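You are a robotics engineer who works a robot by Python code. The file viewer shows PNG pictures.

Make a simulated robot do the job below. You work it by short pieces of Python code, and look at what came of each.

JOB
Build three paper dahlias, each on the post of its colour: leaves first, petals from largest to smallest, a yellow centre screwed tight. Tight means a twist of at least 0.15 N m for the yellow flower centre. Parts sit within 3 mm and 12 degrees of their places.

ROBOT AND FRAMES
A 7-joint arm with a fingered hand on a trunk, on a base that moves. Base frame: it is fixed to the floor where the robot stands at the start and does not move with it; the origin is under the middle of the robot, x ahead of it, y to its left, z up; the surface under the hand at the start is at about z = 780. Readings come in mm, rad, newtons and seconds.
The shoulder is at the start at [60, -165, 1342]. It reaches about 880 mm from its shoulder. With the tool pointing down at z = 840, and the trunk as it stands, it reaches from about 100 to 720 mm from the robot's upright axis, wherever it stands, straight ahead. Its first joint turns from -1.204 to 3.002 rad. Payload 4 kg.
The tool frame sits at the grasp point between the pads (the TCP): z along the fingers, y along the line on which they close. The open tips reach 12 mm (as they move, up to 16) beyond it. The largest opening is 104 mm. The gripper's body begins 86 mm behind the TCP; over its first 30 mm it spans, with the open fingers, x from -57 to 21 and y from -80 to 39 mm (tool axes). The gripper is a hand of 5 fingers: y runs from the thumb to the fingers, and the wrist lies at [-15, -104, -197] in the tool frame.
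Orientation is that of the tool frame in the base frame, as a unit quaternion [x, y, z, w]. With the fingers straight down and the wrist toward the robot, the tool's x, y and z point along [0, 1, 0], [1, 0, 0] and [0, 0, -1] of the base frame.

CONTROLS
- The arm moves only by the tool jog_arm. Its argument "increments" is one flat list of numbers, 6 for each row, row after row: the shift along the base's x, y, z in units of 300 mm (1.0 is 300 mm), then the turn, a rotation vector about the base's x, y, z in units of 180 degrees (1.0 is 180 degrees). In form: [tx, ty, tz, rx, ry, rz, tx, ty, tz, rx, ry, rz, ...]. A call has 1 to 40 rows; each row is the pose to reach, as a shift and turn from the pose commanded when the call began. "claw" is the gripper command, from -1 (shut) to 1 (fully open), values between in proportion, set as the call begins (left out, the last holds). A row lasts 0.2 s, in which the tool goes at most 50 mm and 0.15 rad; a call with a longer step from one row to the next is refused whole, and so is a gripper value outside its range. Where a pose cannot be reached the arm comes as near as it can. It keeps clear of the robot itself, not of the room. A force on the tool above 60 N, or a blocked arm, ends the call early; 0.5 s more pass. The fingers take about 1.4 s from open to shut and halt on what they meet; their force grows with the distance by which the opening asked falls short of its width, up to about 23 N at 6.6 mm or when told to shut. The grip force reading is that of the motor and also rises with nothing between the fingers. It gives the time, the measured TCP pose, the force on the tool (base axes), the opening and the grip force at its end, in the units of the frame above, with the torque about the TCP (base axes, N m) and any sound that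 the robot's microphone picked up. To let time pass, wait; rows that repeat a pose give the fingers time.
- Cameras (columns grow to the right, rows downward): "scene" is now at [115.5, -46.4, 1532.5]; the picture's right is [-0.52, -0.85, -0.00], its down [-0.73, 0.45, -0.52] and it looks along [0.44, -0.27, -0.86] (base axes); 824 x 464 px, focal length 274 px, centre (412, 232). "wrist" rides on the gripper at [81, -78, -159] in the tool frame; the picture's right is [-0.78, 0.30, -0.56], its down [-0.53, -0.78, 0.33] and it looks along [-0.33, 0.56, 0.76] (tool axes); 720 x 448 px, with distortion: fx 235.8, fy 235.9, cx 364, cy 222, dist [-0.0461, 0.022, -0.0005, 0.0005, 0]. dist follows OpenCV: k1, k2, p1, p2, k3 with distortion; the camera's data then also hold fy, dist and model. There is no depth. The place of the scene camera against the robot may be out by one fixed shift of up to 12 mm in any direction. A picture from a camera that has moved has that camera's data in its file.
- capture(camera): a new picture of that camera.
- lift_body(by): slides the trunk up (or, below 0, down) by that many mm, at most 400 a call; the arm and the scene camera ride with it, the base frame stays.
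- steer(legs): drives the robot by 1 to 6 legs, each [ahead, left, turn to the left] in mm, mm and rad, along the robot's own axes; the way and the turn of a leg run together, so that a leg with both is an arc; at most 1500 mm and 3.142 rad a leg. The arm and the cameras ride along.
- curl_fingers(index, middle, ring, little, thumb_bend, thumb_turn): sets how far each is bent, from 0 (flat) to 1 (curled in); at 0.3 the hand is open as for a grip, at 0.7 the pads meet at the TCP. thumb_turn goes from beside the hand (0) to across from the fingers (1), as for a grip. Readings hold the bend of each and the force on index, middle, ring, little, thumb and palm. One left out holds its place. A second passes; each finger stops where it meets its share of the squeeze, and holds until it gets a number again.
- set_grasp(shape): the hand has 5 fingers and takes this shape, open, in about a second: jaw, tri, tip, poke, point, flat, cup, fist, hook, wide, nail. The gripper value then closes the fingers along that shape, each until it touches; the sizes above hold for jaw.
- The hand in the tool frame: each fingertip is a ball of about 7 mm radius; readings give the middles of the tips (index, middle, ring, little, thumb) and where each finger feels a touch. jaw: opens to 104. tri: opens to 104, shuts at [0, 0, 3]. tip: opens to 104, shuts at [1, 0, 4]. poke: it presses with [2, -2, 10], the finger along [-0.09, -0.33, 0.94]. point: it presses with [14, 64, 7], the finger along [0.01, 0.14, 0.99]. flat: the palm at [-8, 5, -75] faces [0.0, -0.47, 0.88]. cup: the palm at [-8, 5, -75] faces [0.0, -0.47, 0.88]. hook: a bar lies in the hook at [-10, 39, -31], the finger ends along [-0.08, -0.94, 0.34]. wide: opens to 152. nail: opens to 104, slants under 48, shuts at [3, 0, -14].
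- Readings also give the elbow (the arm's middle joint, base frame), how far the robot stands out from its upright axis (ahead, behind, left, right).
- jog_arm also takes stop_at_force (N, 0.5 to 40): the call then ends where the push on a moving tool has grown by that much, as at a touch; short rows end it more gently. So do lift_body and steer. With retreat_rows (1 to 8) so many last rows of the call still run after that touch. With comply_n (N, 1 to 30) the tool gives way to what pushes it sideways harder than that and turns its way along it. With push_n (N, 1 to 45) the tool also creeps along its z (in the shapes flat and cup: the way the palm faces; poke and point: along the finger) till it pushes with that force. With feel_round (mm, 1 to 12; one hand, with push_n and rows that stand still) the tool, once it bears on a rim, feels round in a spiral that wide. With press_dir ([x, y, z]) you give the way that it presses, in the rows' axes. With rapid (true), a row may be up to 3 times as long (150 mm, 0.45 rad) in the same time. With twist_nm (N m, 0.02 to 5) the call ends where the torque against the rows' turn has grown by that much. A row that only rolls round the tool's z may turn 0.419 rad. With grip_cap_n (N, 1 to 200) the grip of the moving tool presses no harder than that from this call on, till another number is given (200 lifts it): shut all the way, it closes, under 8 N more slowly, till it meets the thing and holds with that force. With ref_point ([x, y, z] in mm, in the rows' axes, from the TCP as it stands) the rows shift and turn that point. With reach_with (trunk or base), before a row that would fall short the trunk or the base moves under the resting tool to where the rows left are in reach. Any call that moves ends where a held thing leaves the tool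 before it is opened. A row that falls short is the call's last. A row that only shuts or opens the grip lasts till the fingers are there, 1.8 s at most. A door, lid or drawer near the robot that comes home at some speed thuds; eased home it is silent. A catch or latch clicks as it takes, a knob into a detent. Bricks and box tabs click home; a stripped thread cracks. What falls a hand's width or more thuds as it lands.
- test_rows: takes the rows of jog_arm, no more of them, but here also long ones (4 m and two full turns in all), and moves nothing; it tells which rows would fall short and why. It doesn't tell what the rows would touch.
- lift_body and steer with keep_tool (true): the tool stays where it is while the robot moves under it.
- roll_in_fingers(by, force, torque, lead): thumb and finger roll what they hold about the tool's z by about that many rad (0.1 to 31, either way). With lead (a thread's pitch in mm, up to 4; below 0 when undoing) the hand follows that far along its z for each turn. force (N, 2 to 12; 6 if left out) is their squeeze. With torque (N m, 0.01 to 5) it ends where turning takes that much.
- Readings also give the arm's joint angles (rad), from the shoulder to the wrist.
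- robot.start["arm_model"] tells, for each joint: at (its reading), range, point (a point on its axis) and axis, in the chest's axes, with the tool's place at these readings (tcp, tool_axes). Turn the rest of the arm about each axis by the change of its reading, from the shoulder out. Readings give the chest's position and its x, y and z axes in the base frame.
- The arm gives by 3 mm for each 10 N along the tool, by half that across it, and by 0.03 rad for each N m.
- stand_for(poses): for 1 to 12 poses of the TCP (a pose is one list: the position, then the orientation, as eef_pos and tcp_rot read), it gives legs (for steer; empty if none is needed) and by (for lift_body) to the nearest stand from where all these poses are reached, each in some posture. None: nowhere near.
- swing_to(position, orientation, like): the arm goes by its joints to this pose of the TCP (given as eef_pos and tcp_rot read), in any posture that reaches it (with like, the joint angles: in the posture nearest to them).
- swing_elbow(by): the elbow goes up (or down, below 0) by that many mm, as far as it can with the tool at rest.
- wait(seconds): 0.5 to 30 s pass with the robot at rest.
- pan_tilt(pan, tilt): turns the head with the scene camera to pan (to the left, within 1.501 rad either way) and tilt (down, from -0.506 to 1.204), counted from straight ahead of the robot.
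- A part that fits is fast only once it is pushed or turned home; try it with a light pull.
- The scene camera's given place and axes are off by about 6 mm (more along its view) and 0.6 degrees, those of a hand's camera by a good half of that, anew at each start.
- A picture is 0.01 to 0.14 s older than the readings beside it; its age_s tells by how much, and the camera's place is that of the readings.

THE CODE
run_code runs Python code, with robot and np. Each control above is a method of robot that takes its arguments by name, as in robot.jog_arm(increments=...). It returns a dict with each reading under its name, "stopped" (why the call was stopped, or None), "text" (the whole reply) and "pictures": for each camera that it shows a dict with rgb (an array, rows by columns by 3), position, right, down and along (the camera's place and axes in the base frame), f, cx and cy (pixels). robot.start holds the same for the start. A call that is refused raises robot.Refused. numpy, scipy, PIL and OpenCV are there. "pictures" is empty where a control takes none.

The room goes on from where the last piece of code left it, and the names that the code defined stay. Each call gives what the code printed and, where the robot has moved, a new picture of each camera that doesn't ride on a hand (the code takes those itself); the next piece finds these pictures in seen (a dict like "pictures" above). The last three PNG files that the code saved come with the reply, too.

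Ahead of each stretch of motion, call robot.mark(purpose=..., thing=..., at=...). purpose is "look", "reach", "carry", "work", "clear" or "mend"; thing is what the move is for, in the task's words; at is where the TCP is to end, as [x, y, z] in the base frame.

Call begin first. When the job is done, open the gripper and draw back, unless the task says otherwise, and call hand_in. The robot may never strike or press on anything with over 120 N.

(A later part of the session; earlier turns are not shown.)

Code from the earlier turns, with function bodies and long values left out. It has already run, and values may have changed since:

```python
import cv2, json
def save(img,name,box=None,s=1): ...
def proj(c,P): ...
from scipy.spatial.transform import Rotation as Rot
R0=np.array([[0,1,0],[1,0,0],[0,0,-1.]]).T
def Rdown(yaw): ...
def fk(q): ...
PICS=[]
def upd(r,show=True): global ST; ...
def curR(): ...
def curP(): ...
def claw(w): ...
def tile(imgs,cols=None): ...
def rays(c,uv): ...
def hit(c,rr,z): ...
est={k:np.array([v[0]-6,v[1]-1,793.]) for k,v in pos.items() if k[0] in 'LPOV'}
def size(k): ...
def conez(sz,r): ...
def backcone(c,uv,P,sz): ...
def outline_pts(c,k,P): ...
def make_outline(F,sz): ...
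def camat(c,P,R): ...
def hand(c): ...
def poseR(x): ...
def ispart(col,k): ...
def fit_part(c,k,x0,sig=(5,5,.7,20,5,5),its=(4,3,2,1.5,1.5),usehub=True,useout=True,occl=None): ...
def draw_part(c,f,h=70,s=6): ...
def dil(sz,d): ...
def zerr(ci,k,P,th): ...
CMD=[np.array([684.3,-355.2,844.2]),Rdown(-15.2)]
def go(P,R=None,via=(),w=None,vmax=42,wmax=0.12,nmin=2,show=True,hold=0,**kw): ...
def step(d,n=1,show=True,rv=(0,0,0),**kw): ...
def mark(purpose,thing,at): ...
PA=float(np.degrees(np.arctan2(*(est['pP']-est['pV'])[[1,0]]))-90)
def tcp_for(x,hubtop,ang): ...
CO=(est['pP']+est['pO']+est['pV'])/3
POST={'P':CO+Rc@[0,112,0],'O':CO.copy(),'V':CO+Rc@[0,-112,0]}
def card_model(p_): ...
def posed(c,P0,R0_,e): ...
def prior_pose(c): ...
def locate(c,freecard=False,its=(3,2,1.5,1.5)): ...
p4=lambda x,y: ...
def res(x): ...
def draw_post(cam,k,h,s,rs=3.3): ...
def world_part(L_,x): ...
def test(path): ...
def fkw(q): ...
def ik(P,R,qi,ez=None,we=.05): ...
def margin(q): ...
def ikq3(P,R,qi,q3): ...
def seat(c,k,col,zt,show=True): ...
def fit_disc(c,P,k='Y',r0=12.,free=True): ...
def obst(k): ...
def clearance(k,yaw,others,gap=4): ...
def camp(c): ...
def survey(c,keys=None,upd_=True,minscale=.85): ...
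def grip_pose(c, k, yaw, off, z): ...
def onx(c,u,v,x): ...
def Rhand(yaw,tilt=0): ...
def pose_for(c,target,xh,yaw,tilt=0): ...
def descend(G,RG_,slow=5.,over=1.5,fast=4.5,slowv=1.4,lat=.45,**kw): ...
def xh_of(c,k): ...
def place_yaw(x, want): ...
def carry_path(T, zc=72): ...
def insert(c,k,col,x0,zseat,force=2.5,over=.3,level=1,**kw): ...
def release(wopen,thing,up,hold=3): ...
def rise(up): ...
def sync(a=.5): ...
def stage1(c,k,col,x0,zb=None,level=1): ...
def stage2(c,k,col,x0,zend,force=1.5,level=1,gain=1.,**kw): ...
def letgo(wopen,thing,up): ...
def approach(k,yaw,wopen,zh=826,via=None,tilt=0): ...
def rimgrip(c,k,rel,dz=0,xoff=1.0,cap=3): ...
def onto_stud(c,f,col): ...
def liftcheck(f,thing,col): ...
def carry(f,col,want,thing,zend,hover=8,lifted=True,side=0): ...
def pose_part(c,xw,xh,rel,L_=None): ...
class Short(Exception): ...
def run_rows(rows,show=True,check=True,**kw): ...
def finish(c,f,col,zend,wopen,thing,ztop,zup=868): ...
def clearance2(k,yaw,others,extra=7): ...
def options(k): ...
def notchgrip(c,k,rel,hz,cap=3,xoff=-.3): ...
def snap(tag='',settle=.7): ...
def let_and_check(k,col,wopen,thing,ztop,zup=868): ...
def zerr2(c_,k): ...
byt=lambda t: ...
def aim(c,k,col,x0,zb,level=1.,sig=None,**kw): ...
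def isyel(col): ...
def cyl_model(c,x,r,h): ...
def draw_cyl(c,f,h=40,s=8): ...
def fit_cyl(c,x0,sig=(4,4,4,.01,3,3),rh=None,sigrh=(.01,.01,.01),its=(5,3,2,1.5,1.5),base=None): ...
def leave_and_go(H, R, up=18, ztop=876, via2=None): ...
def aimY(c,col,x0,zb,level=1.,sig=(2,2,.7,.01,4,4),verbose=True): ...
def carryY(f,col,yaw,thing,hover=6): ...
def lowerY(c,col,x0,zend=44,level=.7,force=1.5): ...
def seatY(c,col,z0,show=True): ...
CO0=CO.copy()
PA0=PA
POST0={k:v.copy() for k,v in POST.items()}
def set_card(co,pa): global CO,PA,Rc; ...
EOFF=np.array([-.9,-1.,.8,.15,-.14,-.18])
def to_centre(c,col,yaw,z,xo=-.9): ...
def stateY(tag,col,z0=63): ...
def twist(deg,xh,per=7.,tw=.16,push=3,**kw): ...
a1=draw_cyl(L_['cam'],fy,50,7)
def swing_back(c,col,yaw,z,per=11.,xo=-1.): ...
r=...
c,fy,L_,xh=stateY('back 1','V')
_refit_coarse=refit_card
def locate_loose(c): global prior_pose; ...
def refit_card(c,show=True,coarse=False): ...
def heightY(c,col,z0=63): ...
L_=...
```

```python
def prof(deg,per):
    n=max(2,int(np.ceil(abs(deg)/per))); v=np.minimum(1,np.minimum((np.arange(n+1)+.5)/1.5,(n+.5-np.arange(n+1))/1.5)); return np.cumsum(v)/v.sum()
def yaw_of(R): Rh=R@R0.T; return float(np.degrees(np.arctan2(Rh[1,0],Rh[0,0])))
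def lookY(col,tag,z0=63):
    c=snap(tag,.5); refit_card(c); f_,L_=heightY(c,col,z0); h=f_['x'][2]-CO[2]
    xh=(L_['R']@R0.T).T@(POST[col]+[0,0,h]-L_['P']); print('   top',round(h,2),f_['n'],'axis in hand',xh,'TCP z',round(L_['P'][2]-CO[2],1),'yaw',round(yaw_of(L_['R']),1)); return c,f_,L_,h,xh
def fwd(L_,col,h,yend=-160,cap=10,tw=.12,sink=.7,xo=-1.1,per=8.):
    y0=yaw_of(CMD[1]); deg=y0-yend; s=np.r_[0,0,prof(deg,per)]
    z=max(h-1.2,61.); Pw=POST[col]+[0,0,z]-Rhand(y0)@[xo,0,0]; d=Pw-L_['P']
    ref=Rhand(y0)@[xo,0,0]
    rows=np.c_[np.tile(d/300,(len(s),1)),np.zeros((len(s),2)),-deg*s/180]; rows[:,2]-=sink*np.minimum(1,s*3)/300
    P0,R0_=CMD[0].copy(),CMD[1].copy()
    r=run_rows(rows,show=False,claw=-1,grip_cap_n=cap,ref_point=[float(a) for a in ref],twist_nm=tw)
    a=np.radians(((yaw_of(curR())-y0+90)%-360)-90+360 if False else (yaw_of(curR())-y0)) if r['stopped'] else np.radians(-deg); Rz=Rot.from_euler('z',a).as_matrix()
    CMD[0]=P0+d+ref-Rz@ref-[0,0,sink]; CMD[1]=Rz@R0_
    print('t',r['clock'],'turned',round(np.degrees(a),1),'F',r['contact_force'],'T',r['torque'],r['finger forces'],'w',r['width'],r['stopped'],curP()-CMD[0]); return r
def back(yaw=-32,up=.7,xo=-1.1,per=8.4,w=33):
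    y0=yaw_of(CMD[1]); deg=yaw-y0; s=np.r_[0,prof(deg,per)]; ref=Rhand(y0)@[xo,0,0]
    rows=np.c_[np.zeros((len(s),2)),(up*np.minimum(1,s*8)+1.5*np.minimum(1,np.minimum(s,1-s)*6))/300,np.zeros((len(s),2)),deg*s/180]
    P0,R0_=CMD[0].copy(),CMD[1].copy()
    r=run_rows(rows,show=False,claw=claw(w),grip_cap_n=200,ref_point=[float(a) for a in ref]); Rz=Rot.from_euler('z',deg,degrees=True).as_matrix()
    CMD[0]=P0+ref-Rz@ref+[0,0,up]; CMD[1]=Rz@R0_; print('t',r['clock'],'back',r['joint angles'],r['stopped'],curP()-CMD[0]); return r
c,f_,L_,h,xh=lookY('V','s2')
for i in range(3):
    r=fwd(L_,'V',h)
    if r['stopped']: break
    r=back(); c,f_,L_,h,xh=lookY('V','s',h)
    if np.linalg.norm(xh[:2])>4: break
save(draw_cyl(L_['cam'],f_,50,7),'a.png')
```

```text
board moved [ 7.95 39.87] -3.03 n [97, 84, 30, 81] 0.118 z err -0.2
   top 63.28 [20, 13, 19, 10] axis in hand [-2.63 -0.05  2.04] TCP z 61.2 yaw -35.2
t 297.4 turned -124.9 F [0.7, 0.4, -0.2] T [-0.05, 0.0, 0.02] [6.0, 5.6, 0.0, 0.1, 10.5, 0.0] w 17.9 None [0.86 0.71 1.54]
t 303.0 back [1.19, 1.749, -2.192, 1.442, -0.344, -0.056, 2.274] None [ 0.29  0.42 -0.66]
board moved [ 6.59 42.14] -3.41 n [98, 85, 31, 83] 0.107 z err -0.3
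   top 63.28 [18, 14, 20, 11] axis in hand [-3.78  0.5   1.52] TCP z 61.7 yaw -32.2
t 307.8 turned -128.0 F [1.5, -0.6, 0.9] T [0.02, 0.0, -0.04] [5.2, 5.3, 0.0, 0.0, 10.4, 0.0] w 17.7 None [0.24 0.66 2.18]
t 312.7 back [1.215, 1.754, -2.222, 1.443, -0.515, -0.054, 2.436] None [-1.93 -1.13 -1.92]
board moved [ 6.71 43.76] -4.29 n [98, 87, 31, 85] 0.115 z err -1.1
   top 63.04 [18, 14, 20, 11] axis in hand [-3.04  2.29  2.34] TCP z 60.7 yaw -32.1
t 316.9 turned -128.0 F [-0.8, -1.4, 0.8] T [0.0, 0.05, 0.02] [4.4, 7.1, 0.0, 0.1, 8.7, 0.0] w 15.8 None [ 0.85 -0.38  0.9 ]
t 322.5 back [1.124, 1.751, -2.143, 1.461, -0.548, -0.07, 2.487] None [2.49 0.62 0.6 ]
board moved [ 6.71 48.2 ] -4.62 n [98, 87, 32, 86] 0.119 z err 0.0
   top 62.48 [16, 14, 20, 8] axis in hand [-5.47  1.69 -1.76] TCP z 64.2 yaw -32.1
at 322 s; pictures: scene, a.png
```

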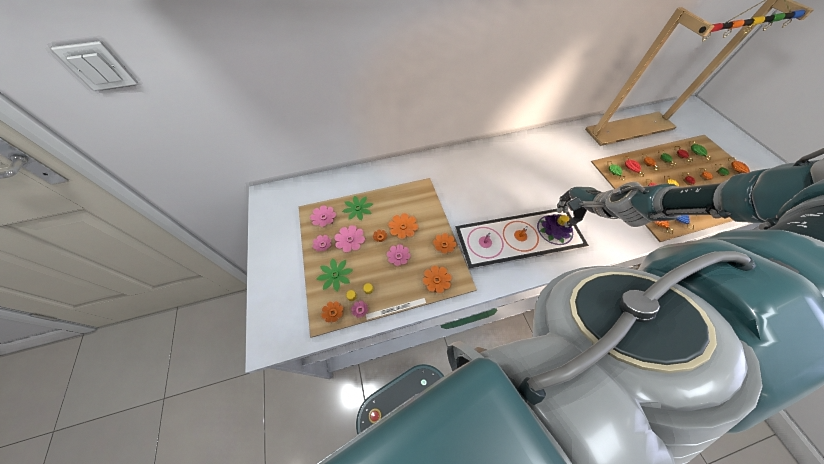

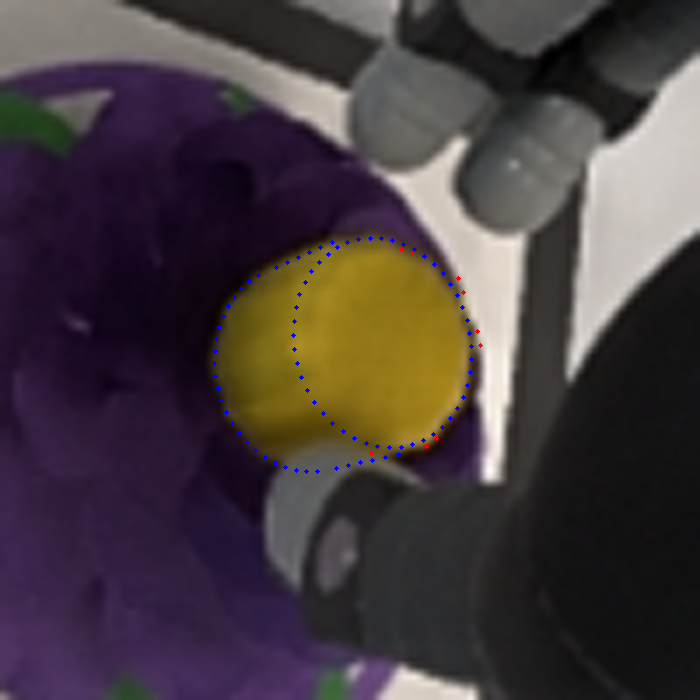

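```python
def scene(): return robot.capture(camera='scene')['pictures']['scene']
def sshift(s0,s1,P,hw=(20,17)):
    uv=proj(s0,P)[0]; u,v=np.round(uv).astype(int)
    g=lambda s:cv2.GaussianBlur(s['rgb'].astype(np.float32)@np.float32([0,.7,.3]),(0,0),.7)
    a=g(s0)[v-hw[1]:v+hw[1],u-hw[0]:u+hw[0]]; b=g(s1)
    m=cv2.matchTemplate(b[v-hw[1]-22:v+hw[1]+22,u-hw[0]-22:u+hw[0]+22],a,cv2.TM_CCOEFF_NORMED); j,i=np.unravel_index(m.argmax(),m.shape)
    W=np.float32([[1,0,u-hw[0]+i-22],[0,1,v-hw[1]+j-22]]); cc_,W=cv2.findTransformECC(np.ascontiguousarray(a),b,W,cv2.MOTION_TRANSLATION,(3,60,1e-5),None,1)
    d=W[:,2]-[u-hw[0],v-hw[1]]; Q=hit(s0,rays(s0,np.array([uv,uv+d])),P[2]); return (Q[1]-Q[0])[:2]
def bshift(s0,s1,PP):
    t=sshift(s0,s1,np.r_[est['O2'][:2],790]); return 'pink',np.round(sshift(s0,s1,PP['P'])-t,1),'orange',np.round(sshift(s0,s1,PP['O'])-t,1),'cam',np.round(t,1)
mark('mend','board with the posts',POST0['V']+[2,6,61])
S=[scene()]; PP=dict(POST)
G,RG_,L_=to_centre(c,'V',-60,61.8,-1.1); d=G-CMD[0]; rv=Rot.from_matrix(RG_@CMD[1].T).as_rotvec(); s=prof(28,5)
r=run_rows(np.c_[np.outer(np.minimum(1,s*3),d/300)*[1,1,0]+np.outer(s,[0,0,d[2]/300]),np.outer(s,rv/np.pi)],claw=claw(40)); print(r['joint angles'])
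c,f_,L_,h,xh=lookY('V','s',h); S.append(scene()); print(bshift(S[-2],S[-1],PP))
for dy in(-30,-42):
    Pv=CMD[0]+[0,dy,0]; print(dy,[test([(Pv,CMD[1]),(Pv,Rdown(y1))])[1][:60] for y1 in(-160,-175,-190)])
```

```text
t 324.8 pos [380.9, -647.6, 855.7] q [0.965, 0.26, -0.002, 0.0] F [-0.9, 0.5, 0.6] T [0.02, 0.0, -0.02] w 38.4 ff 0.1 stop None
   reading - commanded [ 0.87 -0.57  0.59] [0.29 0.03 0.06]
[0.609, 1.707, -1.679, 1.597, 0.255, -0.461, 2.192]
board moved [ 8.1  48.17] -4.58 n [90, 74, 24, 67] 0.119 z err -0.5
   top 62.51 [20, 11, 22, 12] axis in hand [-0.46  2.24  1.2 ] TCP z 61.3 yaw -60.0
('pink', array([-0.3,  0.1]), 'orange', array([-0.3,  0.1]), 'cam', array([ 0.4, -0.1]))
-30 ['every row is in reach', 'every row is in reach', 'every row is in reach']
-42 ['every row is in reach', 'every row is in reach', 'every row is in reach']
at 325 s; pictures: scene
```

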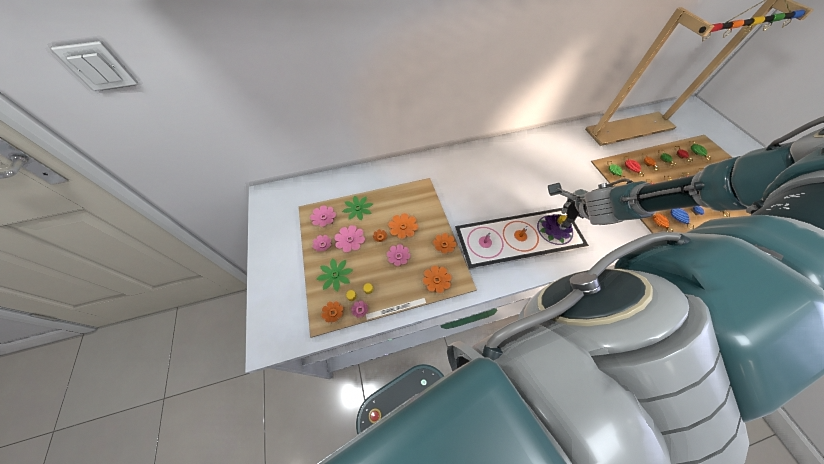

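```python
d=(L_['R']@R0.T)@np.r_[xh[0]+1.1,xh[1],0]
r=run_rows([np.r_[d/300,0,0,0]]*3,claw=-1,grip_cap_n=10); print(r['finger forces'],r.get('touch'))
c,f_,L_,h,xh=lookY('V','s',h); S.append(scene()); print(bshift(S[-2],S[-1],PP))
d=(POST0['V']-POST['V']); s=prof(50,5)
r=run_rows(np.c_[np.outer(s,d/300),np.zeros((len(s),3))],stop_at_force=14); print(r['finger forces'],r.get('touch'),r['joint angles'])
S.append(scene()); bs=bshift(S[-2],S[-1],PP); print(bs)
po=PP['O'][:2]+bs[3]; pp=PP['P'][:2]+bs[1]; set_card(po,np.degrees(np.arctan2((pp-po)[1],(pp-po)[0]))-90); print(CO-CO0,PA-PA0)
c=snap('dragged'); refit_card(c,coarse=True); c,f_,L_,h,xh=lookY('V','s',h); save(draw_cyl(L_['cam'],f_,50,7),'a.png')
```

```text
t 325.9 pos [383.7, -647.8, 855.7] q [0.965, 0.26, -0.002, 0.001] F [0.6, -2.2, 1.4] T [0.0, -0.01, -0.01] w 17.8 ff 7.0 stop None
   reading - commanded [ 1.41 -1.33  0.59] [ 0.18 -0.    0.06]
[1.3, 1.2, 0.0, 0.0, 0.9, 0.1] [[6.6, 9.8, 5.1], [-5.0, 10.6, 4.4], None, None, [-1.5, -15.2, 3.0]]
board moved [ 7.6  48.97] -4.55 n [92, 75, 24, 68] 0.115 z err 0.1
   top 62.31 [17, 12, 18, 7] axis in hand [-2.45 -0.04  0.43] TCP z 61.9 yaw -60.0
('pink', array([-0.2, -0.2]), 'orange', array([-0.2, -0.2]), 'cam', array([-0. ,  0.2]))
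t 329.0 pos [385.8, -698.2, 855.2] q [0.965, 0.26, -0.002, 0.0] F [1.4, 0.9, 0.1] T [-0.02, -0.05, 0.01] w 18.7 ff 9.4 stop None
   reading - commanded [ 2.63 -0.12  0.09] [0.29 0.03 0.06]
[5.4, 5.1, 0.0, 0.0, 8.3, 0.1] [[5.2, 10.9, 4.8], [-6.6, 12.6, 3.3], None, None, [-1.3, -12.8, 2.8]] [0.572, 1.663, -1.641, 1.393, 0.394, -0.309, 2.051]
('pink', array([ -7.3, -50. ]), 'orange', array([ -3.2, -50.3]), 'cam', array([-0.1, -0. ]))
[ 3.51 -2.1   0.  ] -2.5727313170071398
board moved [ 5.18 -2.33] -2.48 n [91, 75, 24, 67] 0.111 z err -0.2
board moved [ 5.2  -2.33] -2.48 n [91, 75, 24, 67] 0.111 z err -0.2
   top 62.55 [19, 10, 16, 7] axis in hand [-1.11 -0.88  1.28] TCP z 61.3 yaw -60.0
at 329 s; pictures: scene, a.png
```

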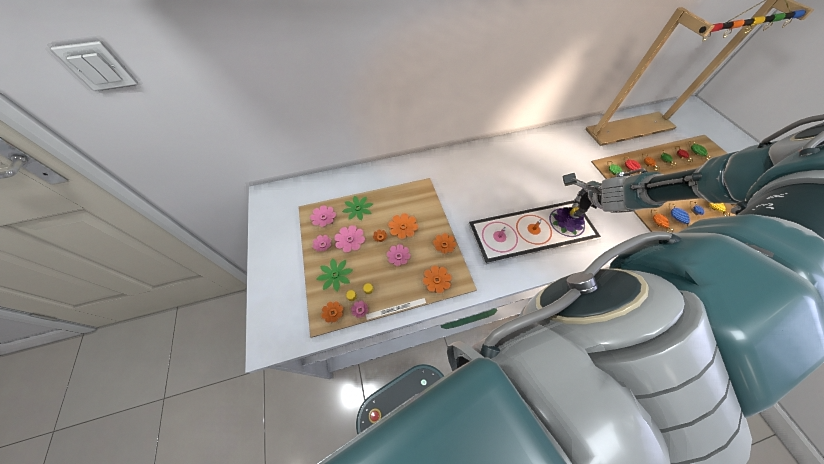

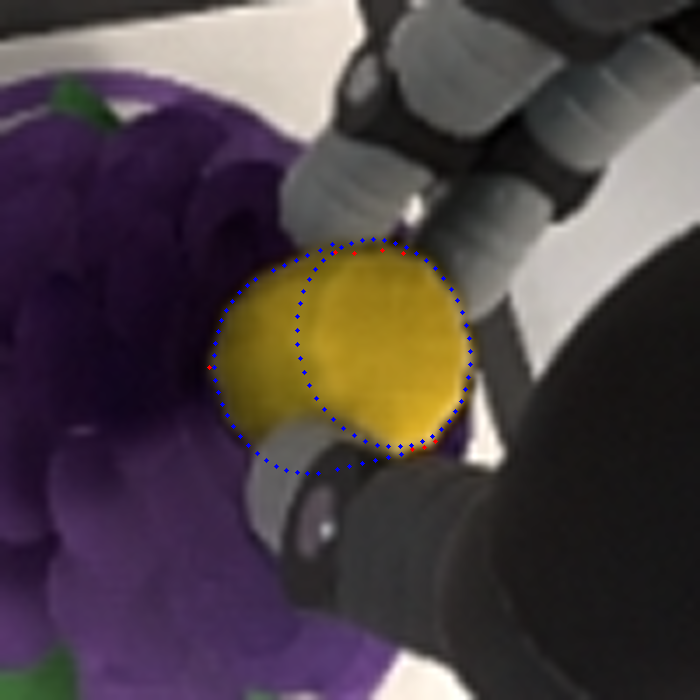

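```python
mark('work','yellow centre on the purple dahlia',POST['V']+[0,0,61])
def turn(yend,xh,tw=.09,sink=.4,per=8.,cap=None,shift=(0,0,0)):
    y0=yaw_of(CMD[1]); y0-=360*(y0>90); deg=y0-yend; s=prof(deg,per); ref=Rhand(y0)@np.r_[xh[:2],0]; sh=np.array(shift,float)-[0,0,sink]
    rows=np.c_[np.outer(s,sh/300),np.zeros((len(s),2)),-deg*s/180]; P0,R0_=CMD[0].copy(),CMD[1].copy()
    kw={} if cap is None else dict(grip_cap_n=cap)
    r=run_rows(rows,show=False,ref_point=[float(a) for a in ref],twist_nm=tw,**kw)
    a=-((y0-yaw_of(curR())+20)%360-20) if r['stopped'] else -deg; Rz=Rot.from_euler('z',a,degrees=True).as_matrix()
    CMD[0]=P0+ref-Rz@ref+sh*(-a/deg); CMD[1]=Rz@R0_
    print('t',r['clock'],'turned',round(a,1),'F',r['contact_force'],'T',r['torque'],r['finger forces'],'w',r['width'],r['stopped'],curP()-CMD[0],r['joint angles']); return r
def back(yaw=-60,up=.4,xo=-1.1,per=8.4,w=40):
    y0=yaw_of(CMD[1]); y0-=360*(y0>90); deg=yaw-y0; s=prof(deg,per); ref=Rhand(y0)@[xo,0,0]
    rows=np.c_[np.zeros((len(s),2)),(up*np.minimum(1,s*8)+1.5*np.minimum(1,np.minimum(s,1-s)*6))/300,np.zeros((len(s),2)),deg*s/180]
    P0,R0_=CMD[0].copy(),CMD[1].copy()
    r=run_rows(rows,show=False,ref_point=[float(a) for a in ref]); Rz=Rot.from_euler('z',deg,degrees=True).as_matrix()
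    CMD[0]=P0+ref-Rz@ref+[0,0,up]; CMD[1]=Rz@R0_; print('t',r['clock'],'back',r['joint angles'],r['stopped'],curP()-CMD[0]); return r
PP=dict(POST); S=[scene()]
def ph(name): S.append(scene()); print('      ',name,bshift(S[-2],S[-1],PP))
r=turn(-175,[-1.2,-.3],cap=6); ph('turn')
c,f_,L_,h,xh=lookY('V','s',h)
if not r['stopped']:
    r=run_rows([[0]*6],show=False,claw=claw(40),grip_cap_n=200); print(r['clock'],r['width']); ph('open')
    r=back(); ph('back'); c,f_,L_,h,xh=lookY('V','s',h)
```

```text
t 332.5 turned -115.1 F [-1.4, -0.6, 0.7] T [0.01, -0.01, 0.07] [4.4, 3.4, 0.1, 0.0, 5.0, 0.1] w 18.6 None [ 0.06 -0.61 -0.91] [0.744, 1.182, -1.295, 0.583, 1.403, -1.548, 2.461]
       turn ('pink', array([-0.8,  1.1]), 'orange', array([-1.8,  1.2]), 'cam', array([0.5, 0.6]))
board moved [ 4.9  -1.85] -3.05 n [97, 80, 38, 87] 0.115 z err 0.3
   top 62.05 [17, 5, 11, 6] axis in hand [-0.72 -1.06  1.15] TCP z 60.9 yaw -175.2
334.2 39.2
       open ('pink', array([ 0.1, -0. ]), 'orange', array([0.1, 0. ]), 'cam', array([-0.2, -0. ]))
t 338.2 back [0.435, 1.665, -1.518, 1.395, 0.375, -0.311, 2.091] None [ 1.41 -0.85  1.89]
       back ('pink', array([1. , 0.4]), 'orange', array([0.8, 0.8]), 'cam', array([-0.2, -0.5]))
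board moved [ 3.53 -0.42] -3.0 n [90, 73, 24, 67] 0.115 z err -0.1
   top 62.1 [16, 16, 22, 11] axis in hand [-4.51 -0.87 -0.16] TCP z 62.3 yaw -60.3
at 338 s; pictures: scene
```

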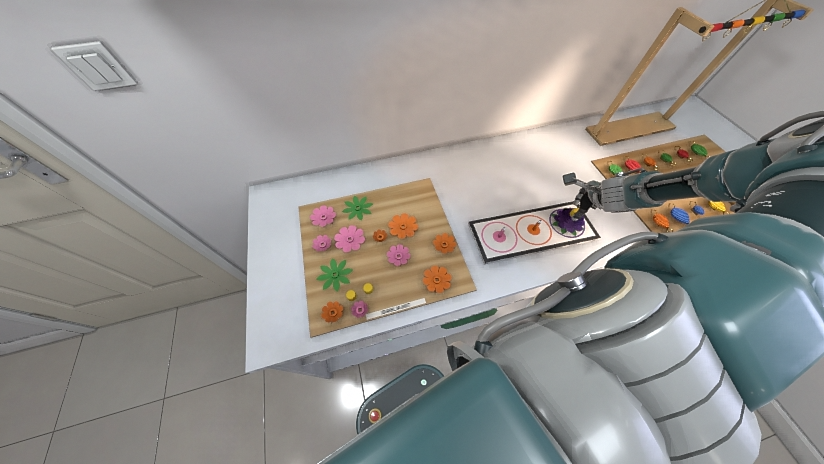

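```python
def grab(L_,col,h,cap=6,xo=-1.1,n=4):
    z=max(h-1.0,61.); d=POST[col]+[0,0,z]-(L_['R']@R0.T)@[xo,0,0]-L_['P']
    r=run_rows([np.r_[.8*d/300,0,0,0]]*n,show=False,claw=-1,grip_cap_n=cap); print('t',r['clock'],'grab',np.round(d,1),r['finger forces'],r['width']); return r
def back(yaw=-60,up=.4,xo=-1.1,per=8.4,w=38):
    y0=yaw_of(CMD[1]); y0-=360*(y0>90); deg=yaw-y0; s=np.r_[0,0,prof(deg,per)]; ref=Rhand(y0)@[xo,0,0]
    rows=np.c_[np.zeros((len(s),2)),(up*np.minimum(1,s*8)+1.5*np.minimum(1,np.minimum(s,1-s)*6))/300,np.zeros((len(s),2)),deg*s/180]
    P0,R0_=CMD[0].copy(),CMD[1].copy()
    r=run_rows(rows,show=False,claw=claw(w),grip_cap_n=200,ref_point=[float(a) for a in ref]); Rz=Rot.from_euler('z',deg,degrees=True).as_matrix()
    CMD[0]=P0+ref-Rz@ref+[0,0,up]; CMD[1]=Rz@R0_; print('t',r['clock'],'back',r['joint angles'],r['stopped'],curP()-CMD[0]); return r
def strokes(n,col,c,L_,h,y0=-60,y1=-175,ff=(2.2,-1.8),home=None):
    home=POST0[col] if home is None else home
    for i in range(n):
        r=grab(L_,col,h)
        e=.4*(home-POST[col])[:2]; e*=min(1,2.5/(np.linalg.norm(e)+1e-9))
        r=turn(y1,[-1.1,-.3],shift=np.r_[np.array(ff)+e,0])
        if r['stopped']: return r,c,L_,h
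        r=back(y0); c,f_,L_,h,xh=lookY(col,'s',h)
        if np.linalg.norm(xh[:2]-[-1.1,0])>5: print('OFF'); break
    return None,c,L_,h
rs,c,L_,h=strokes(3,'V',c,L_,h)
```

```text
t 339.6 grab [-2.4  2.5 -1.2] [1.5, 2.2, 0.1, 0.0, 2.9, 0.0] 20.1
t 343.8 turned -115.0 F [0.1, -0.7, 1.7] T [-0.02, -0.02, 0.01] [2.8, 3.1, 0.0, 0.0, 5.8, 0.1] w 19.5 None [ 0.21 -0.49  1.03] [0.686, 1.169, -1.155, 0.579, 1.316, -1.567, 2.456]
t 349.1 back [0.377, 1.662, -1.466, 1.393, 0.356, -0.311, 2.117] None [-0.43 -0.23  0.73]
board moved [ 3.94 -0.94] -2.45 n [89, 73, 24, 67] 0.124 z err 0.3
   top 61.72 [20, 16, 22, 12] axis in hand [-3.36  0.25  0.57] TCP z 61.2 yaw -60.3
t 350.4 grab [-0.9  2.1 -0.2] [2.2, 1.5, 0.1, 0.0, 2.7, 0.0] 20.1
t 354.4 turned -115.0 F [0.3, 0.5, 1.1] T [0.0, 0.01, 0.04] [3.3, 2.3, 0.1, 0.0, 5.5, 0.1] w 20.9 None [ 0.11 -0.15 -0.45] [0.714, 1.162, -1.197, 0.557, 1.335, -1.564, 2.445]
t 359.7 back [0.351, 1.662, -1.438, 1.388, 0.38, -0.309, 2.093] None [0.06 0.6  1.55]
board moved [ 6.01 -1.96] -2.03 n [88, 73, 24, 67] 0.116 z err -0.1
   top 61.4 [22, 15, 23, 12] axis in hand [-2.    0.73  0.31] TCP z 61.1 yaw -60.3
t 361.7 grab [ 0.2  1.1 -0.1] [4.8, 1.8, 0.0, 0.0, 3.6, 0.0] 19.5
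t 365.7 turned -115.0 F [-1.3, 1.8, 1.0] T [0.0, -0.06, 0.01] [3.2, 3.2, 0.0, 0.0, 5.5, 0.1] w 19.6 None [ 1.97 -1.07  0.03] [0.714, 1.138, -1.162, 0.518, 1.297, -1.573, 2.431]
t 370.3 back [0.316, 1.655, -1.403, 1.379, 0.387, -0.307, 2.084] None [0.02 0.49 1.43]
board moved [ 7.71 -3.65] -2.05 n [90, 73, 25, 67] 0.115 z err -0.4
   top 60.98 [23, 14, 24, 12] axis in hand [-1.22  0.81  0.36] TCP z 60.6 yaw -60.2
at 370 s; pictures: scene
```

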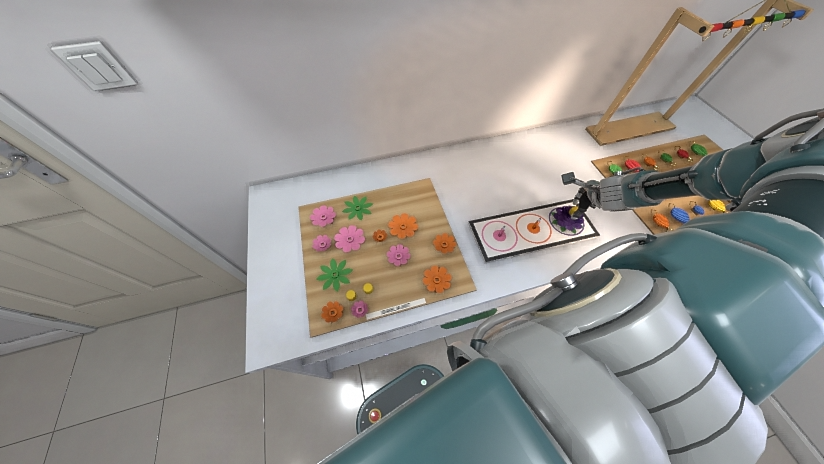

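```python
rs,c,L_,h=strokes(4,'V',c,L_,h,y1=-170,ff=(1.2,-1.0))
```

```text
t 372.2 grab [0.6 0.5 0.4] [1.4, 2.7, 0.0, 0.0, 3.6, 0.1] 19.8
t 375.6 turned -110.0 F [-0.3, 1.4, 0.2] T [0.0, -0.03, 0.02] [2.0, 2.7, 0.1, 0.1, 4.3, 0.1] w 18.7 None [0.89 0.45 0.74] [0.674, 1.185, -1.157, 0.632, 1.285, -1.545, 2.428]
t 380.2 back [0.304, 1.653, -1.391, 1.377, 0.394, -0.309, 2.079] None [1.76 0.31 1.34]
board moved [ 7.66 -3.71] -2.09 n [90, 74, 25, 66] 0.122 z err -0.5
   top 60.85 [22, 16, 21, 12] axis in hand [-1.76  0.02  0.08] TCP z 60.8 yaw -60.2
t 382.1 grab [-0.3  0.6  0.2] [1.9, 2.3, 0.0, 0.0, 3.9, 0.0] 18.7
t 385.5 turned -110.0 F [-1.6, 0.5, 0.9] T [-0.02, 0.01, 0.05] [3.2, 3.5, 0.0, 0.1, 5.3, 0.1] w 19.0 None [ 1.94 -1.21 -0.75] [0.688, 1.203, -1.192, 0.654, 1.312, -1.538, 2.431]
t 390.1 back [0.347, 1.663, -1.433, 1.386, 0.387, -0.302, 2.082] None [0.31 0.45 1.35]
board moved [ 7.52 -3.26] -2.56 n [89, 75, 25, 67] 0.124 z err -0.3
   top 60.4 [22, 12, 23, 12] axis in hand [-2.06  0.71 -0.77] TCP z 61.2 yaw -60.2
t 392.0 grab [ 0.1  1.2 -0.2] [1.6, 2.8, 0.1, 0.0, 3.9, 0.1] 19.8
t 395.4 turned -110.0 F [-0.1, 0.5, 1.2] T [0.01, 0.01, 0.07] [2.9, 3.3, 0.0, 0.0, 5.4, 0.0] w 19.2 None [ 1.93 -0.15  1.28] [0.663, 1.187, -1.143, 0.635, 1.281, -1.541, 2.423]
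t 400.3 back [0.291, 1.651, -1.386, 1.375, 0.377, -0.298, 2.098] None [-0.4   0.71  0.98]
board moved [ 5.7  -3.68] -2.77 n [89, 74, 24, 68] 0.113 z err -0.5
   top 60.19 [24, 15, 22, 12] axis in hand [-2.42 -1.26 -0.48] TCP z 60.7 yaw -60.1
t 401.6 grab [-1.7  0.5  0.3] [1.2, 0.6, 0.0, 0.1, 0.4, 0.0] 20.7
t 405.9 turned -110.0 F [0.4, 0.6, 0.5] T [-0.03, 0.02, 0.03] [1.1, 0.0, 0.0, 0.1, 2.2, 0.1] w 18.7 None [0.93 0.62 0.31] [0.674, 1.189, -1.161, 0.634, 1.292, -1.545, 2.426]
t 410.8 back [0.309, 1.658, -1.4, 1.379, 0.384, -0.297, 2.094] None [ 0.6  -0.62  0.51]
board moved [  9.28 -11.72] -1.88 n [90, 76, 24, 66] 0.123 z err -0.2
   top 60.21 [18, 11, 23, 12] axis in hand [ 6.95 -0.45 -0.82] TCP z 61.0 yaw -60.2
OFF
at 411 s; pictures: scene
```

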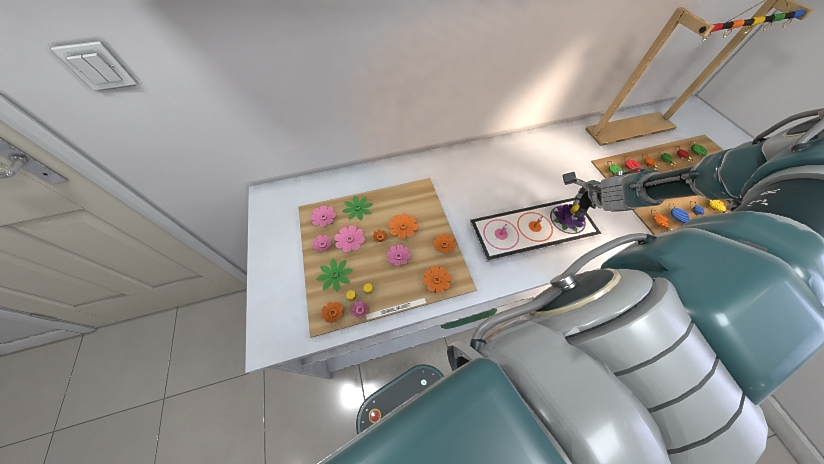

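```python
G,RG_,L_=to_centre(c,'V',-60,59.6,-1.1); d=G-CMD[0]
r=run_rows([np.r_[s_*d/300,0,0,0] for s_ in(.4,.8,.95)],stop_at_force=3); print(r['finger forces'])
c,f_,L_,h,xh=lookY('V','s',h)
if np.linalg.norm(xh[:2]-[-1.1,0])<1.6:
    r=run_rows([[0]*6],claw=-1,grip_cap_n=18); print(r['finger forces'],r['fingertips'],r.get('touch'))
    c,f_,L_,h,xh=lookY('V','s',h)
save(draw_cyl(L_['cam'],f_,50,7),'a.png')
```

```text
t 411.7 pos [390.1, -708.2, 852.8] q [0.966, 0.258, -0.001, 0.0] F [-0.6, 0.8, -0.1] T [0.01, 0.03, 0.03] w 39.1 ff 0.2 stop None
   reading - commanded [ 1.7  -0.54 -0.36] [ 0.32 -0.08 -0.09]
[0.1, 0.1, 0.0, 0.0, 0.1, 0.0]
board moved [  9.8  -11.93] -1.83 n [90, 73, 25, 66] 0.108 z err -0.3
   top 60.02 [22, 15, 22, 12] axis in hand [-0.44 -0.06  0.94] TCP z 59.1 yaw -60.2
t 414.1 pos [390.6, -708.1, 853.3] q [0.966, 0.258, -0.001, 0.003] F [-0.7, -0.3, 0.4] T [-0.13, -0.07, -0.01] w 23.0 ff 17.8 stop None
   reading - commanded [ 2.2  -0.44  0.14] [-0.01 -0.17 -0.09]
[9.0, 8.4, 0.0, 0.1, 16.5, 0.0] [[8.0, 17.2, 4.5], [-8.7, 22.0, 2.4], [-24.7, -7.1, -63.9], [-36.6, -5.8, -69.0], [-0.1, -19.1, 3.0]] [[5.7, 20.2, 11.7], [-8.0, 20.9, 10.7], None, None, [-4.0, -18.5, 9.2]]
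board moved [  9.81 -11.46] -2.07 n [91, 74, 24, 64] 0.119 z err -1.2
   top 60.19 [18, 8, 17, 8] axis in hand [-1.26 -0.38  1.8 ] TCP z 58.4 yaw -60.2
at 414 s; pictures: scene, a.png
```

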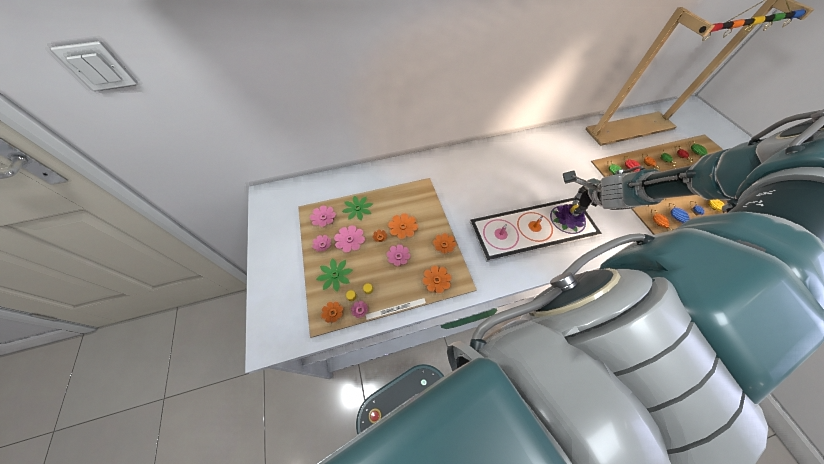

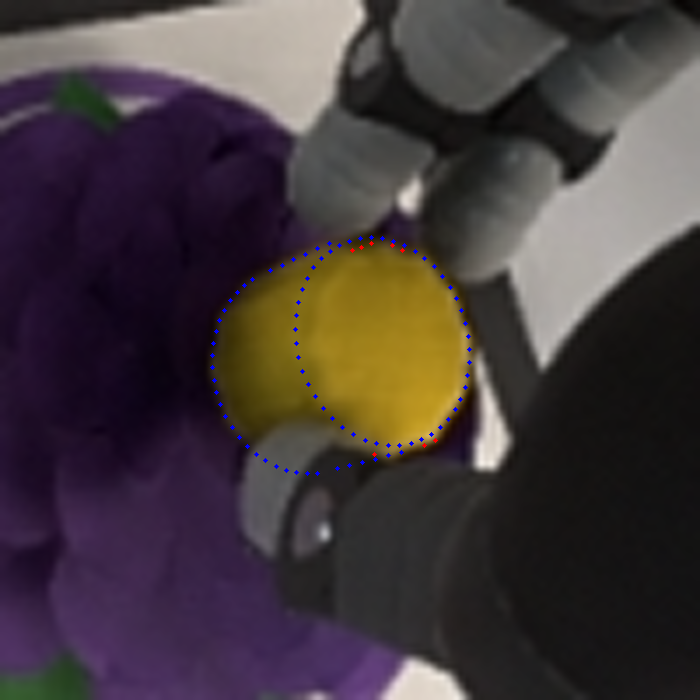

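```python
r=run_rows([[0]*6,[0]*6,[0,0,1.5/300,0,0,0],[0,0,2.8/300,0,0,0]],claw=claw(31),grip_cap_n=200); print(r['finger forces'],r['fingertips'])
c,f_,L_,h,xh=lookY('V','s',h)
```

```text
t 416.2 pos [389.6, -707.8, 857.3] q [0.966, 0.259, -0.002, 0.002] F [0.2, 0.1, 0.4] T [-0.04, -0.01, 0.0] w 29.7 ff 0.0 stop None
   reading - commanded [ 1.2  -0.14  1.34] [ 0.07 -0.03  0.02]
[0.0, 0.0, 0.0, 0.0, 0.0, 0.1] [[8.1, 23.2, 4.4], [-8.5, 22.2, 4.1], [-24.9, -6.8, -55.0], [-35.8, -7.9, -62.5], [0.4, -23.3, 2.7]]
board moved [  9.24 -11.91] -1.97 n [90, 74, 24, 67] 0.119 z err -0.3
   top 60.15 [24, 15, 20, 11] axis in hand [-0.64 -0.61 -2.57] TCP z 62.7 yaw -60.2
at 416 s; pictures: scene
```

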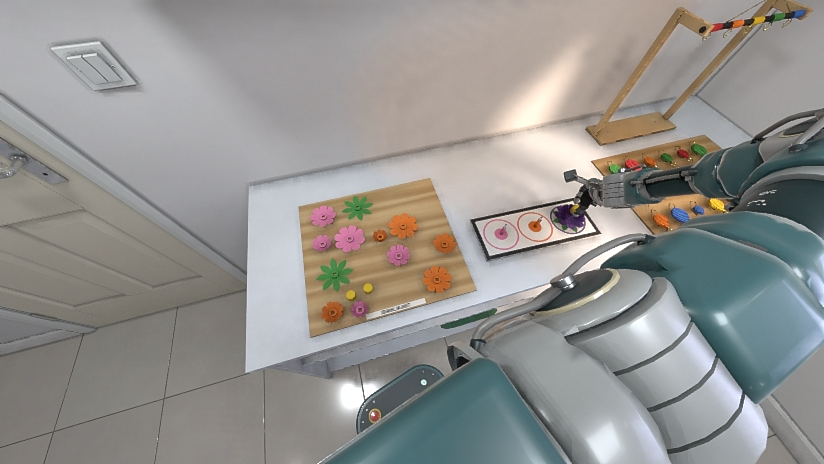

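```python
d=(L_['R']@R0.T)@np.r_[xh[0]+1.1,xh[1],0]*.7
r=run_rows([np.r_[d[:2]/300,-z/300,0,0,0] for z in(0,.3,1,1.7,2.4,2.8)],claw=claw(25.5),stop_at_force=2); print(r['finger forces'],r['fingertips'],r.get('touch'))
c,f_,L_,h,xh=lookY('V','s',h)
r=run_rows([[0]*6],claw=-1,grip_cap_n=16); print(r['finger forces'],r['fingertips'],r.get('touch'))
c,f_,L_,h,xh=lookY('V','s',h); save(draw_cyl(L_['cam'],f_,50,7),'a.png')
```

```text
t 417.9 pos [389.8, -708.9, 854.1] q [0.966, 0.259, 0.0, 0.001] F [0.5, -0.3, 0.7] T [-0.02, -0.01, -0.01] w 25.4 ff 0.1 stop None
   reading - commanded [ 1.61 -0.75  0.94] [ 0.24 -0.22  0.02]
[0.0, 0.4, 0.0, 0.0, 0.0, 0.1] [[8.1, 19.8, 3.5], [-8.3, 19.4, 3.4], [-24.9, -6.8, -55.0], [-35.8, -7.9, -62.5], [-0.4, -20.7, 2.5]] [None, [-13.0, 17.8, 12.2], None, None, None]
board moved [  9.73 -12.11] -1.76 n [91, 74, 25, 66] 0.111 z err 0.0
   top 60.06 [19, 16, 17, 9] axis in hand [-0.6   0.41  0.05] TCP z 60.0 yaw -60.2
t 419.2 pos [387.9, -707.6, 853.6] q [0.966, 0.259, -0.001, 0.0] F [-0.3, 0.3, 0.6] T [0.08, 0.0, -0.05] w 18.1 ff 16.1 stop None
   reading - commanded [-0.29  0.55  0.44] [ 0.32 -0.08  0.02]
[7.3, 5.2, 0.0, 0.0, 13.5, 0.0] [[9.0, 16.2, 3.7], [-10.0, 16.4, 2.8], [-24.4, -7.0, -61.5], [-35.9, -7.0, -66.9], [-1.5, -17.6, 3.0]] [[5.8, 13.1, 5.0], [-5.8, 11.4, 2.1], None, None, [-2.9, -17.3, 9.3]]
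board moved [  9.24 -12.16] -1.8 n [91, 74, 24, 68] 0.121 z err 0.0
   top 60.09 [19, 10, 18, 7] axis in hand [0.17 0.4  0.32] TCP z 59.8 yaw -60.2
at 419 s; pictures: scene, a.png
```

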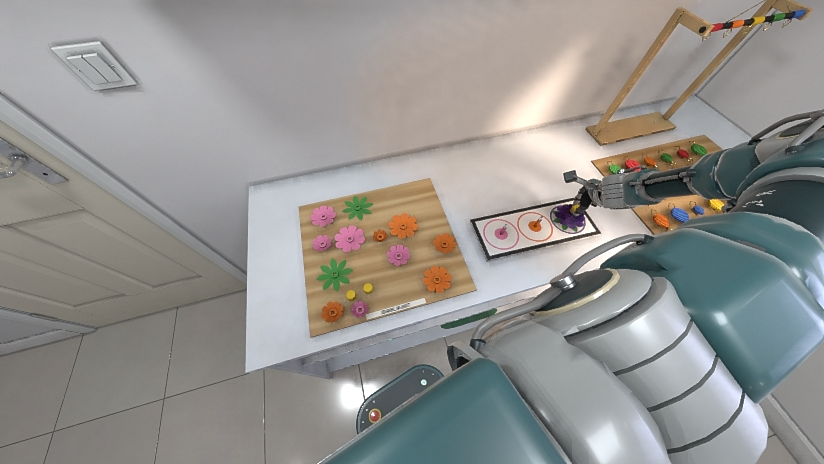

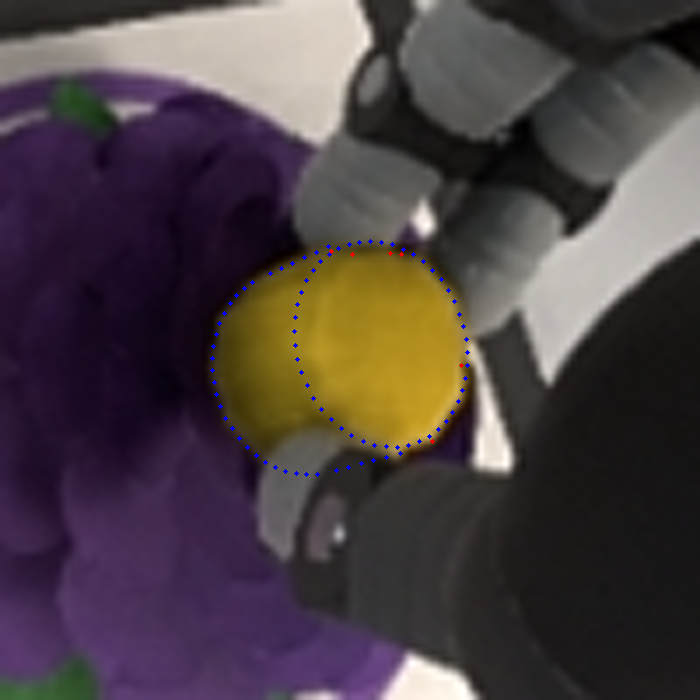

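```python
r=run_rows([[0]*6,[0]*6,[0,0,1./300,0,0,0]],claw=claw(25),grip_cap_n=200); print(r['finger forces'],r.get('touch'))
c,f_,L_,h,xh=lookY('V','s',h)
```

```text
t 420.7 pos [388.9, -707.7, 856.7] q [0.966, 0.259, 0.0, 0.001] F [0.7, -0.6, -0.2] T [-0.01, -0.02, 0.0] w 25.0 ff 0.1 stop None
   reading - commanded [0.71 0.45 2.54] [ 0.24 -0.22  0.02]
[0.2, 0.1, 0.0, 0.0, 0.0, 0.1] None
board moved [  9.58 -11.93] -1.77 n [91, 75, 24, 67] 0.115 z err -0.7
   top 60.11 [19, 15, 18, 9] axis in hand [-0.11  0.43 -1.01] TCP z 61.1 yaw -60.2
at 421 s; pictures: scene
```

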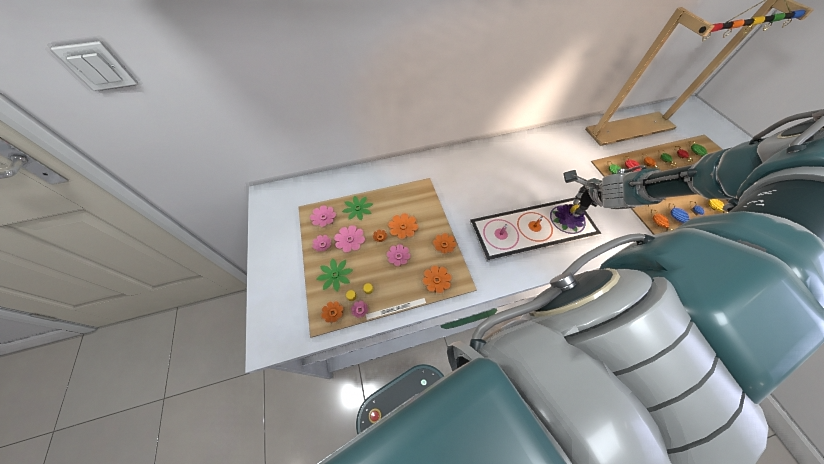

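```python
r=run_rows([[0]*6],claw=-1,grip_cap_n=16); print(r['finger forces'],r['fingertips'],r.get('touch'))
c,f_,L_,h,xh=lookY('V','s',h); save(draw_cyl(L_['cam'],f_,50,7),'a.png')
```

```text
t 421.8 pos [388.7, -707.9, 855.8] q [0.966, 0.259, -0.001, 0.001] F [0.2, 1.4, -0.3] T [-0.01, -0.03, 0.03] w 20.4 ff 15.8 stop None
   reading - commanded [0.51 0.25 1.64] [ 0.21 -0.11  0.02]
[7.1, 6.2, 0.0, 0.1, 13.1, 0.0] [[8.9, 16.7, 4.2], [-9.8, 16.2, 2.4], [-24.2, -6.9, -59.5], [-36.7, -8.4, -65.6], [-0.3, -17.0, 2.3]] [[6.2, 12.0, 4.3], [-7.5, 11.9, 3.3], None, None, [-0.8, -12.4, 1.5]]
board moved [  9.5  -12.29] -1.83 n [91, 75, 24, 67] 0.115 z err -0.8
   top 60.0 [21, 9, 17, 5] axis in hand [ 0.04  0.25 -0.53] TCP z 60.5 yaw -60.2
at 422 s; pictures: scene, a.png
```

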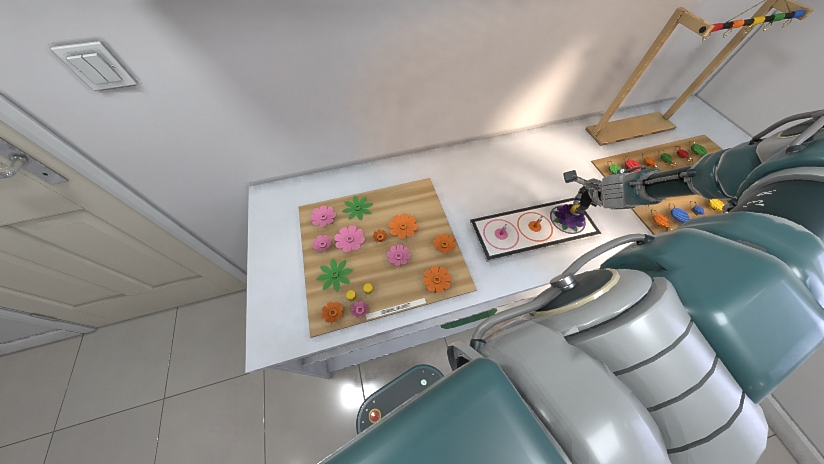

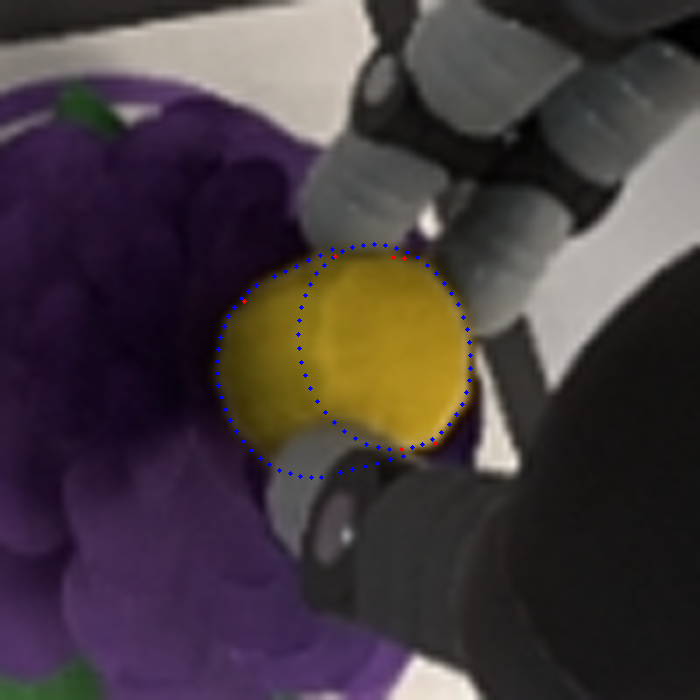

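```python
pa=PA
r=turn(-150,[0,.2],tw=.22,sink=0,per=4); print(r['fingertips'],r.get('touch'))
r=upd(robot.wait(seconds=.5)); 
c=snap('tight?'); refit_card(c,coarse=True); c,f_,L_,h,xh=lookY('V','s',h); print('board turned',PA-pa); save(draw_cyl(L_['cam'],f_,50,7),'a.png')
```

```text
t 430.3 turned -90.0 F [-1.1, -1.9, 1.0] T [0.0, 0.06, 0.03] [0.9, 10.1, 0.0, 0.0, 9.6, 0.1] w 16.9 None [ 0.34 -0.02  1.64] [0.618, 1.306, -1.216, 0.895, 1.211, -1.388, 2.318]
[[6.5, 5.4, 1.6], [-9.0, 17.1, 4.3], [-24.8, -4.0, -65.7], [-37.2, -5.6, -70.4], [2.1, -12.6, 1.9]] [[1.7, 4.0, 1.5], [-10.6, 12.6, 3.8], None, None, [-2.1, -7.8, 1.9]]
t 430.8 pos [389.0, -708.0, 855.9] q [0.867, -0.499, -0.006, 0.001] F [0.6, -1.0, 1.3] T [0.01, 0.06, 0.0] w 14.6 ff 15.9 stop None
board moved [10.53 -4.14] -5.22 n [68, 49, 21, 62] 0.124 z err -1.0
board moved [10.53 -4.15] -5.22 n [67, 48, 21, 62] 0.123 z err -1.0
   top 60.08 [12, 0, 0, 1] axis in hand [ -0.6  -11.47  -0.43] TCP z 60.4 yaw -150.1
board turned -3.390883283939992
at 431 s; pictures: scene, a.png
```

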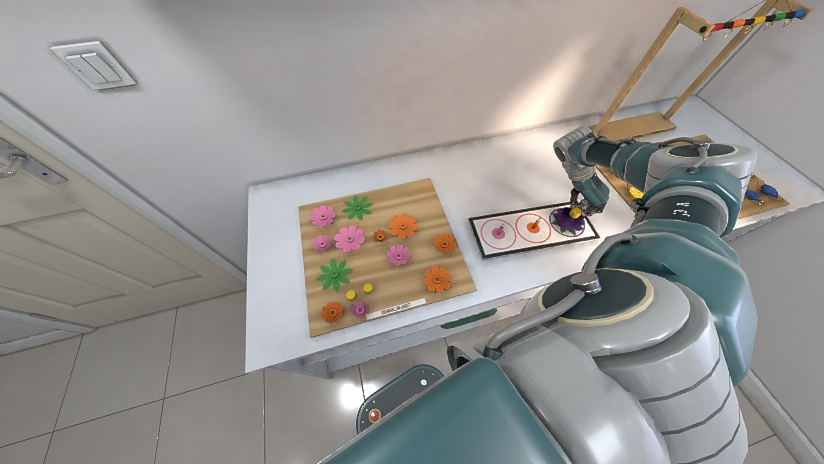

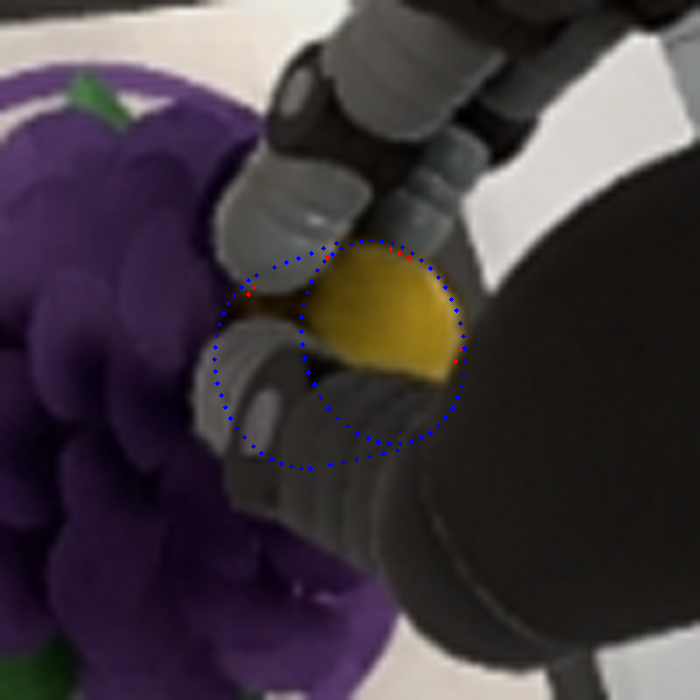

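```python
mark('work','yellow centre on the purple dahlia',POST['V']+[0,0,61])
r=run_rows([[0]*6,[0]*6,[0,0,1./300,0,0,0]],claw=claw(36),grip_cap_n=200); print(r['finger forces'],r['fingertips'])
c=snap('rel'); refit_card(c,coarse=True); c,f_,L_,h,xh=lookY('V','s',h)
G,RG_,L_=to_centre(c,'V',-120,61.4,-.6); d=G-CMD[0]; rv=Rot.from_matrix(RG_@CMD[1].T).as_rotvec(); s=prof(30,6)
r=run_rows(np.c_[np.outer(np.minimum(1,s*1.6),d/300),np.outer(s,rv/np.pi)]); print(r['joint angles'],r['finger forces'])
c,f_,L_,h,xh=lookY('V','s',h); save(draw_cyl(L_['cam'],f_,50,7),'a.png')
```

```text
t 432.9 pos [389.9, -708.9, 856.5] q [0.867, -0.499, -0.004, 0.0] F [0.7, -0.6, -0.1] T [-0.02, -0.02, -0.01] w 34.8 ff 0.0 stop None
   reading - commanded [ 1.64 -1.02  1.34] [0.03 0.05 0.16]
[0.1, 0.0, 0.0, 0.0, 0.0, 0.1] [[9.4, 23.9, 4.1], [-8.7, 25.1, 4.6], [-24.9, -6.8, -54.4], [-36.6, -6.9, -63.1], [0.4, -26.1, 2.2]]
board moved [11.   -3.55] -5.2 n [64, 46, 21, 59] 0.124 z err -1.2
board moved [10.99 -3.56] -5.2 n [64, 47, 21, 59] 0.125 z err -1.2
   top 60.2 [18, 10, 6, 11] axis in hand [ -1.15 -12.33  -0.85] TCP z 61.0 yaw -150.1
t 434.6 pos [384.2, -696.9, 855.8] q [0.967, -0.256, -0.001, -0.001] F [0.6, 0.7, -0.9] T [-0.01, 0.01, 0.02] w 34.8 ff 0.0 stop None
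   reading - commanded [1.37 0.22 0.22] [-0.01  0.16  0.24]
[0.485, 1.496, -1.274, 1.274, 1.037, -1.084, 2.222] [0.1, 0.0, 0.0, 0.0, 0.0, 0.0]
board moved [10.68 -4.03] -5.18 n [62, 45, 22, 62] 0.108 z err -1.0
   top 60.68 [17, 7, 12, 9] axis in hand [ 0.45  0.42 -0.35] TCP z 61.0 yaw -120.0
at 435 s; pictures: scene, a.png
```

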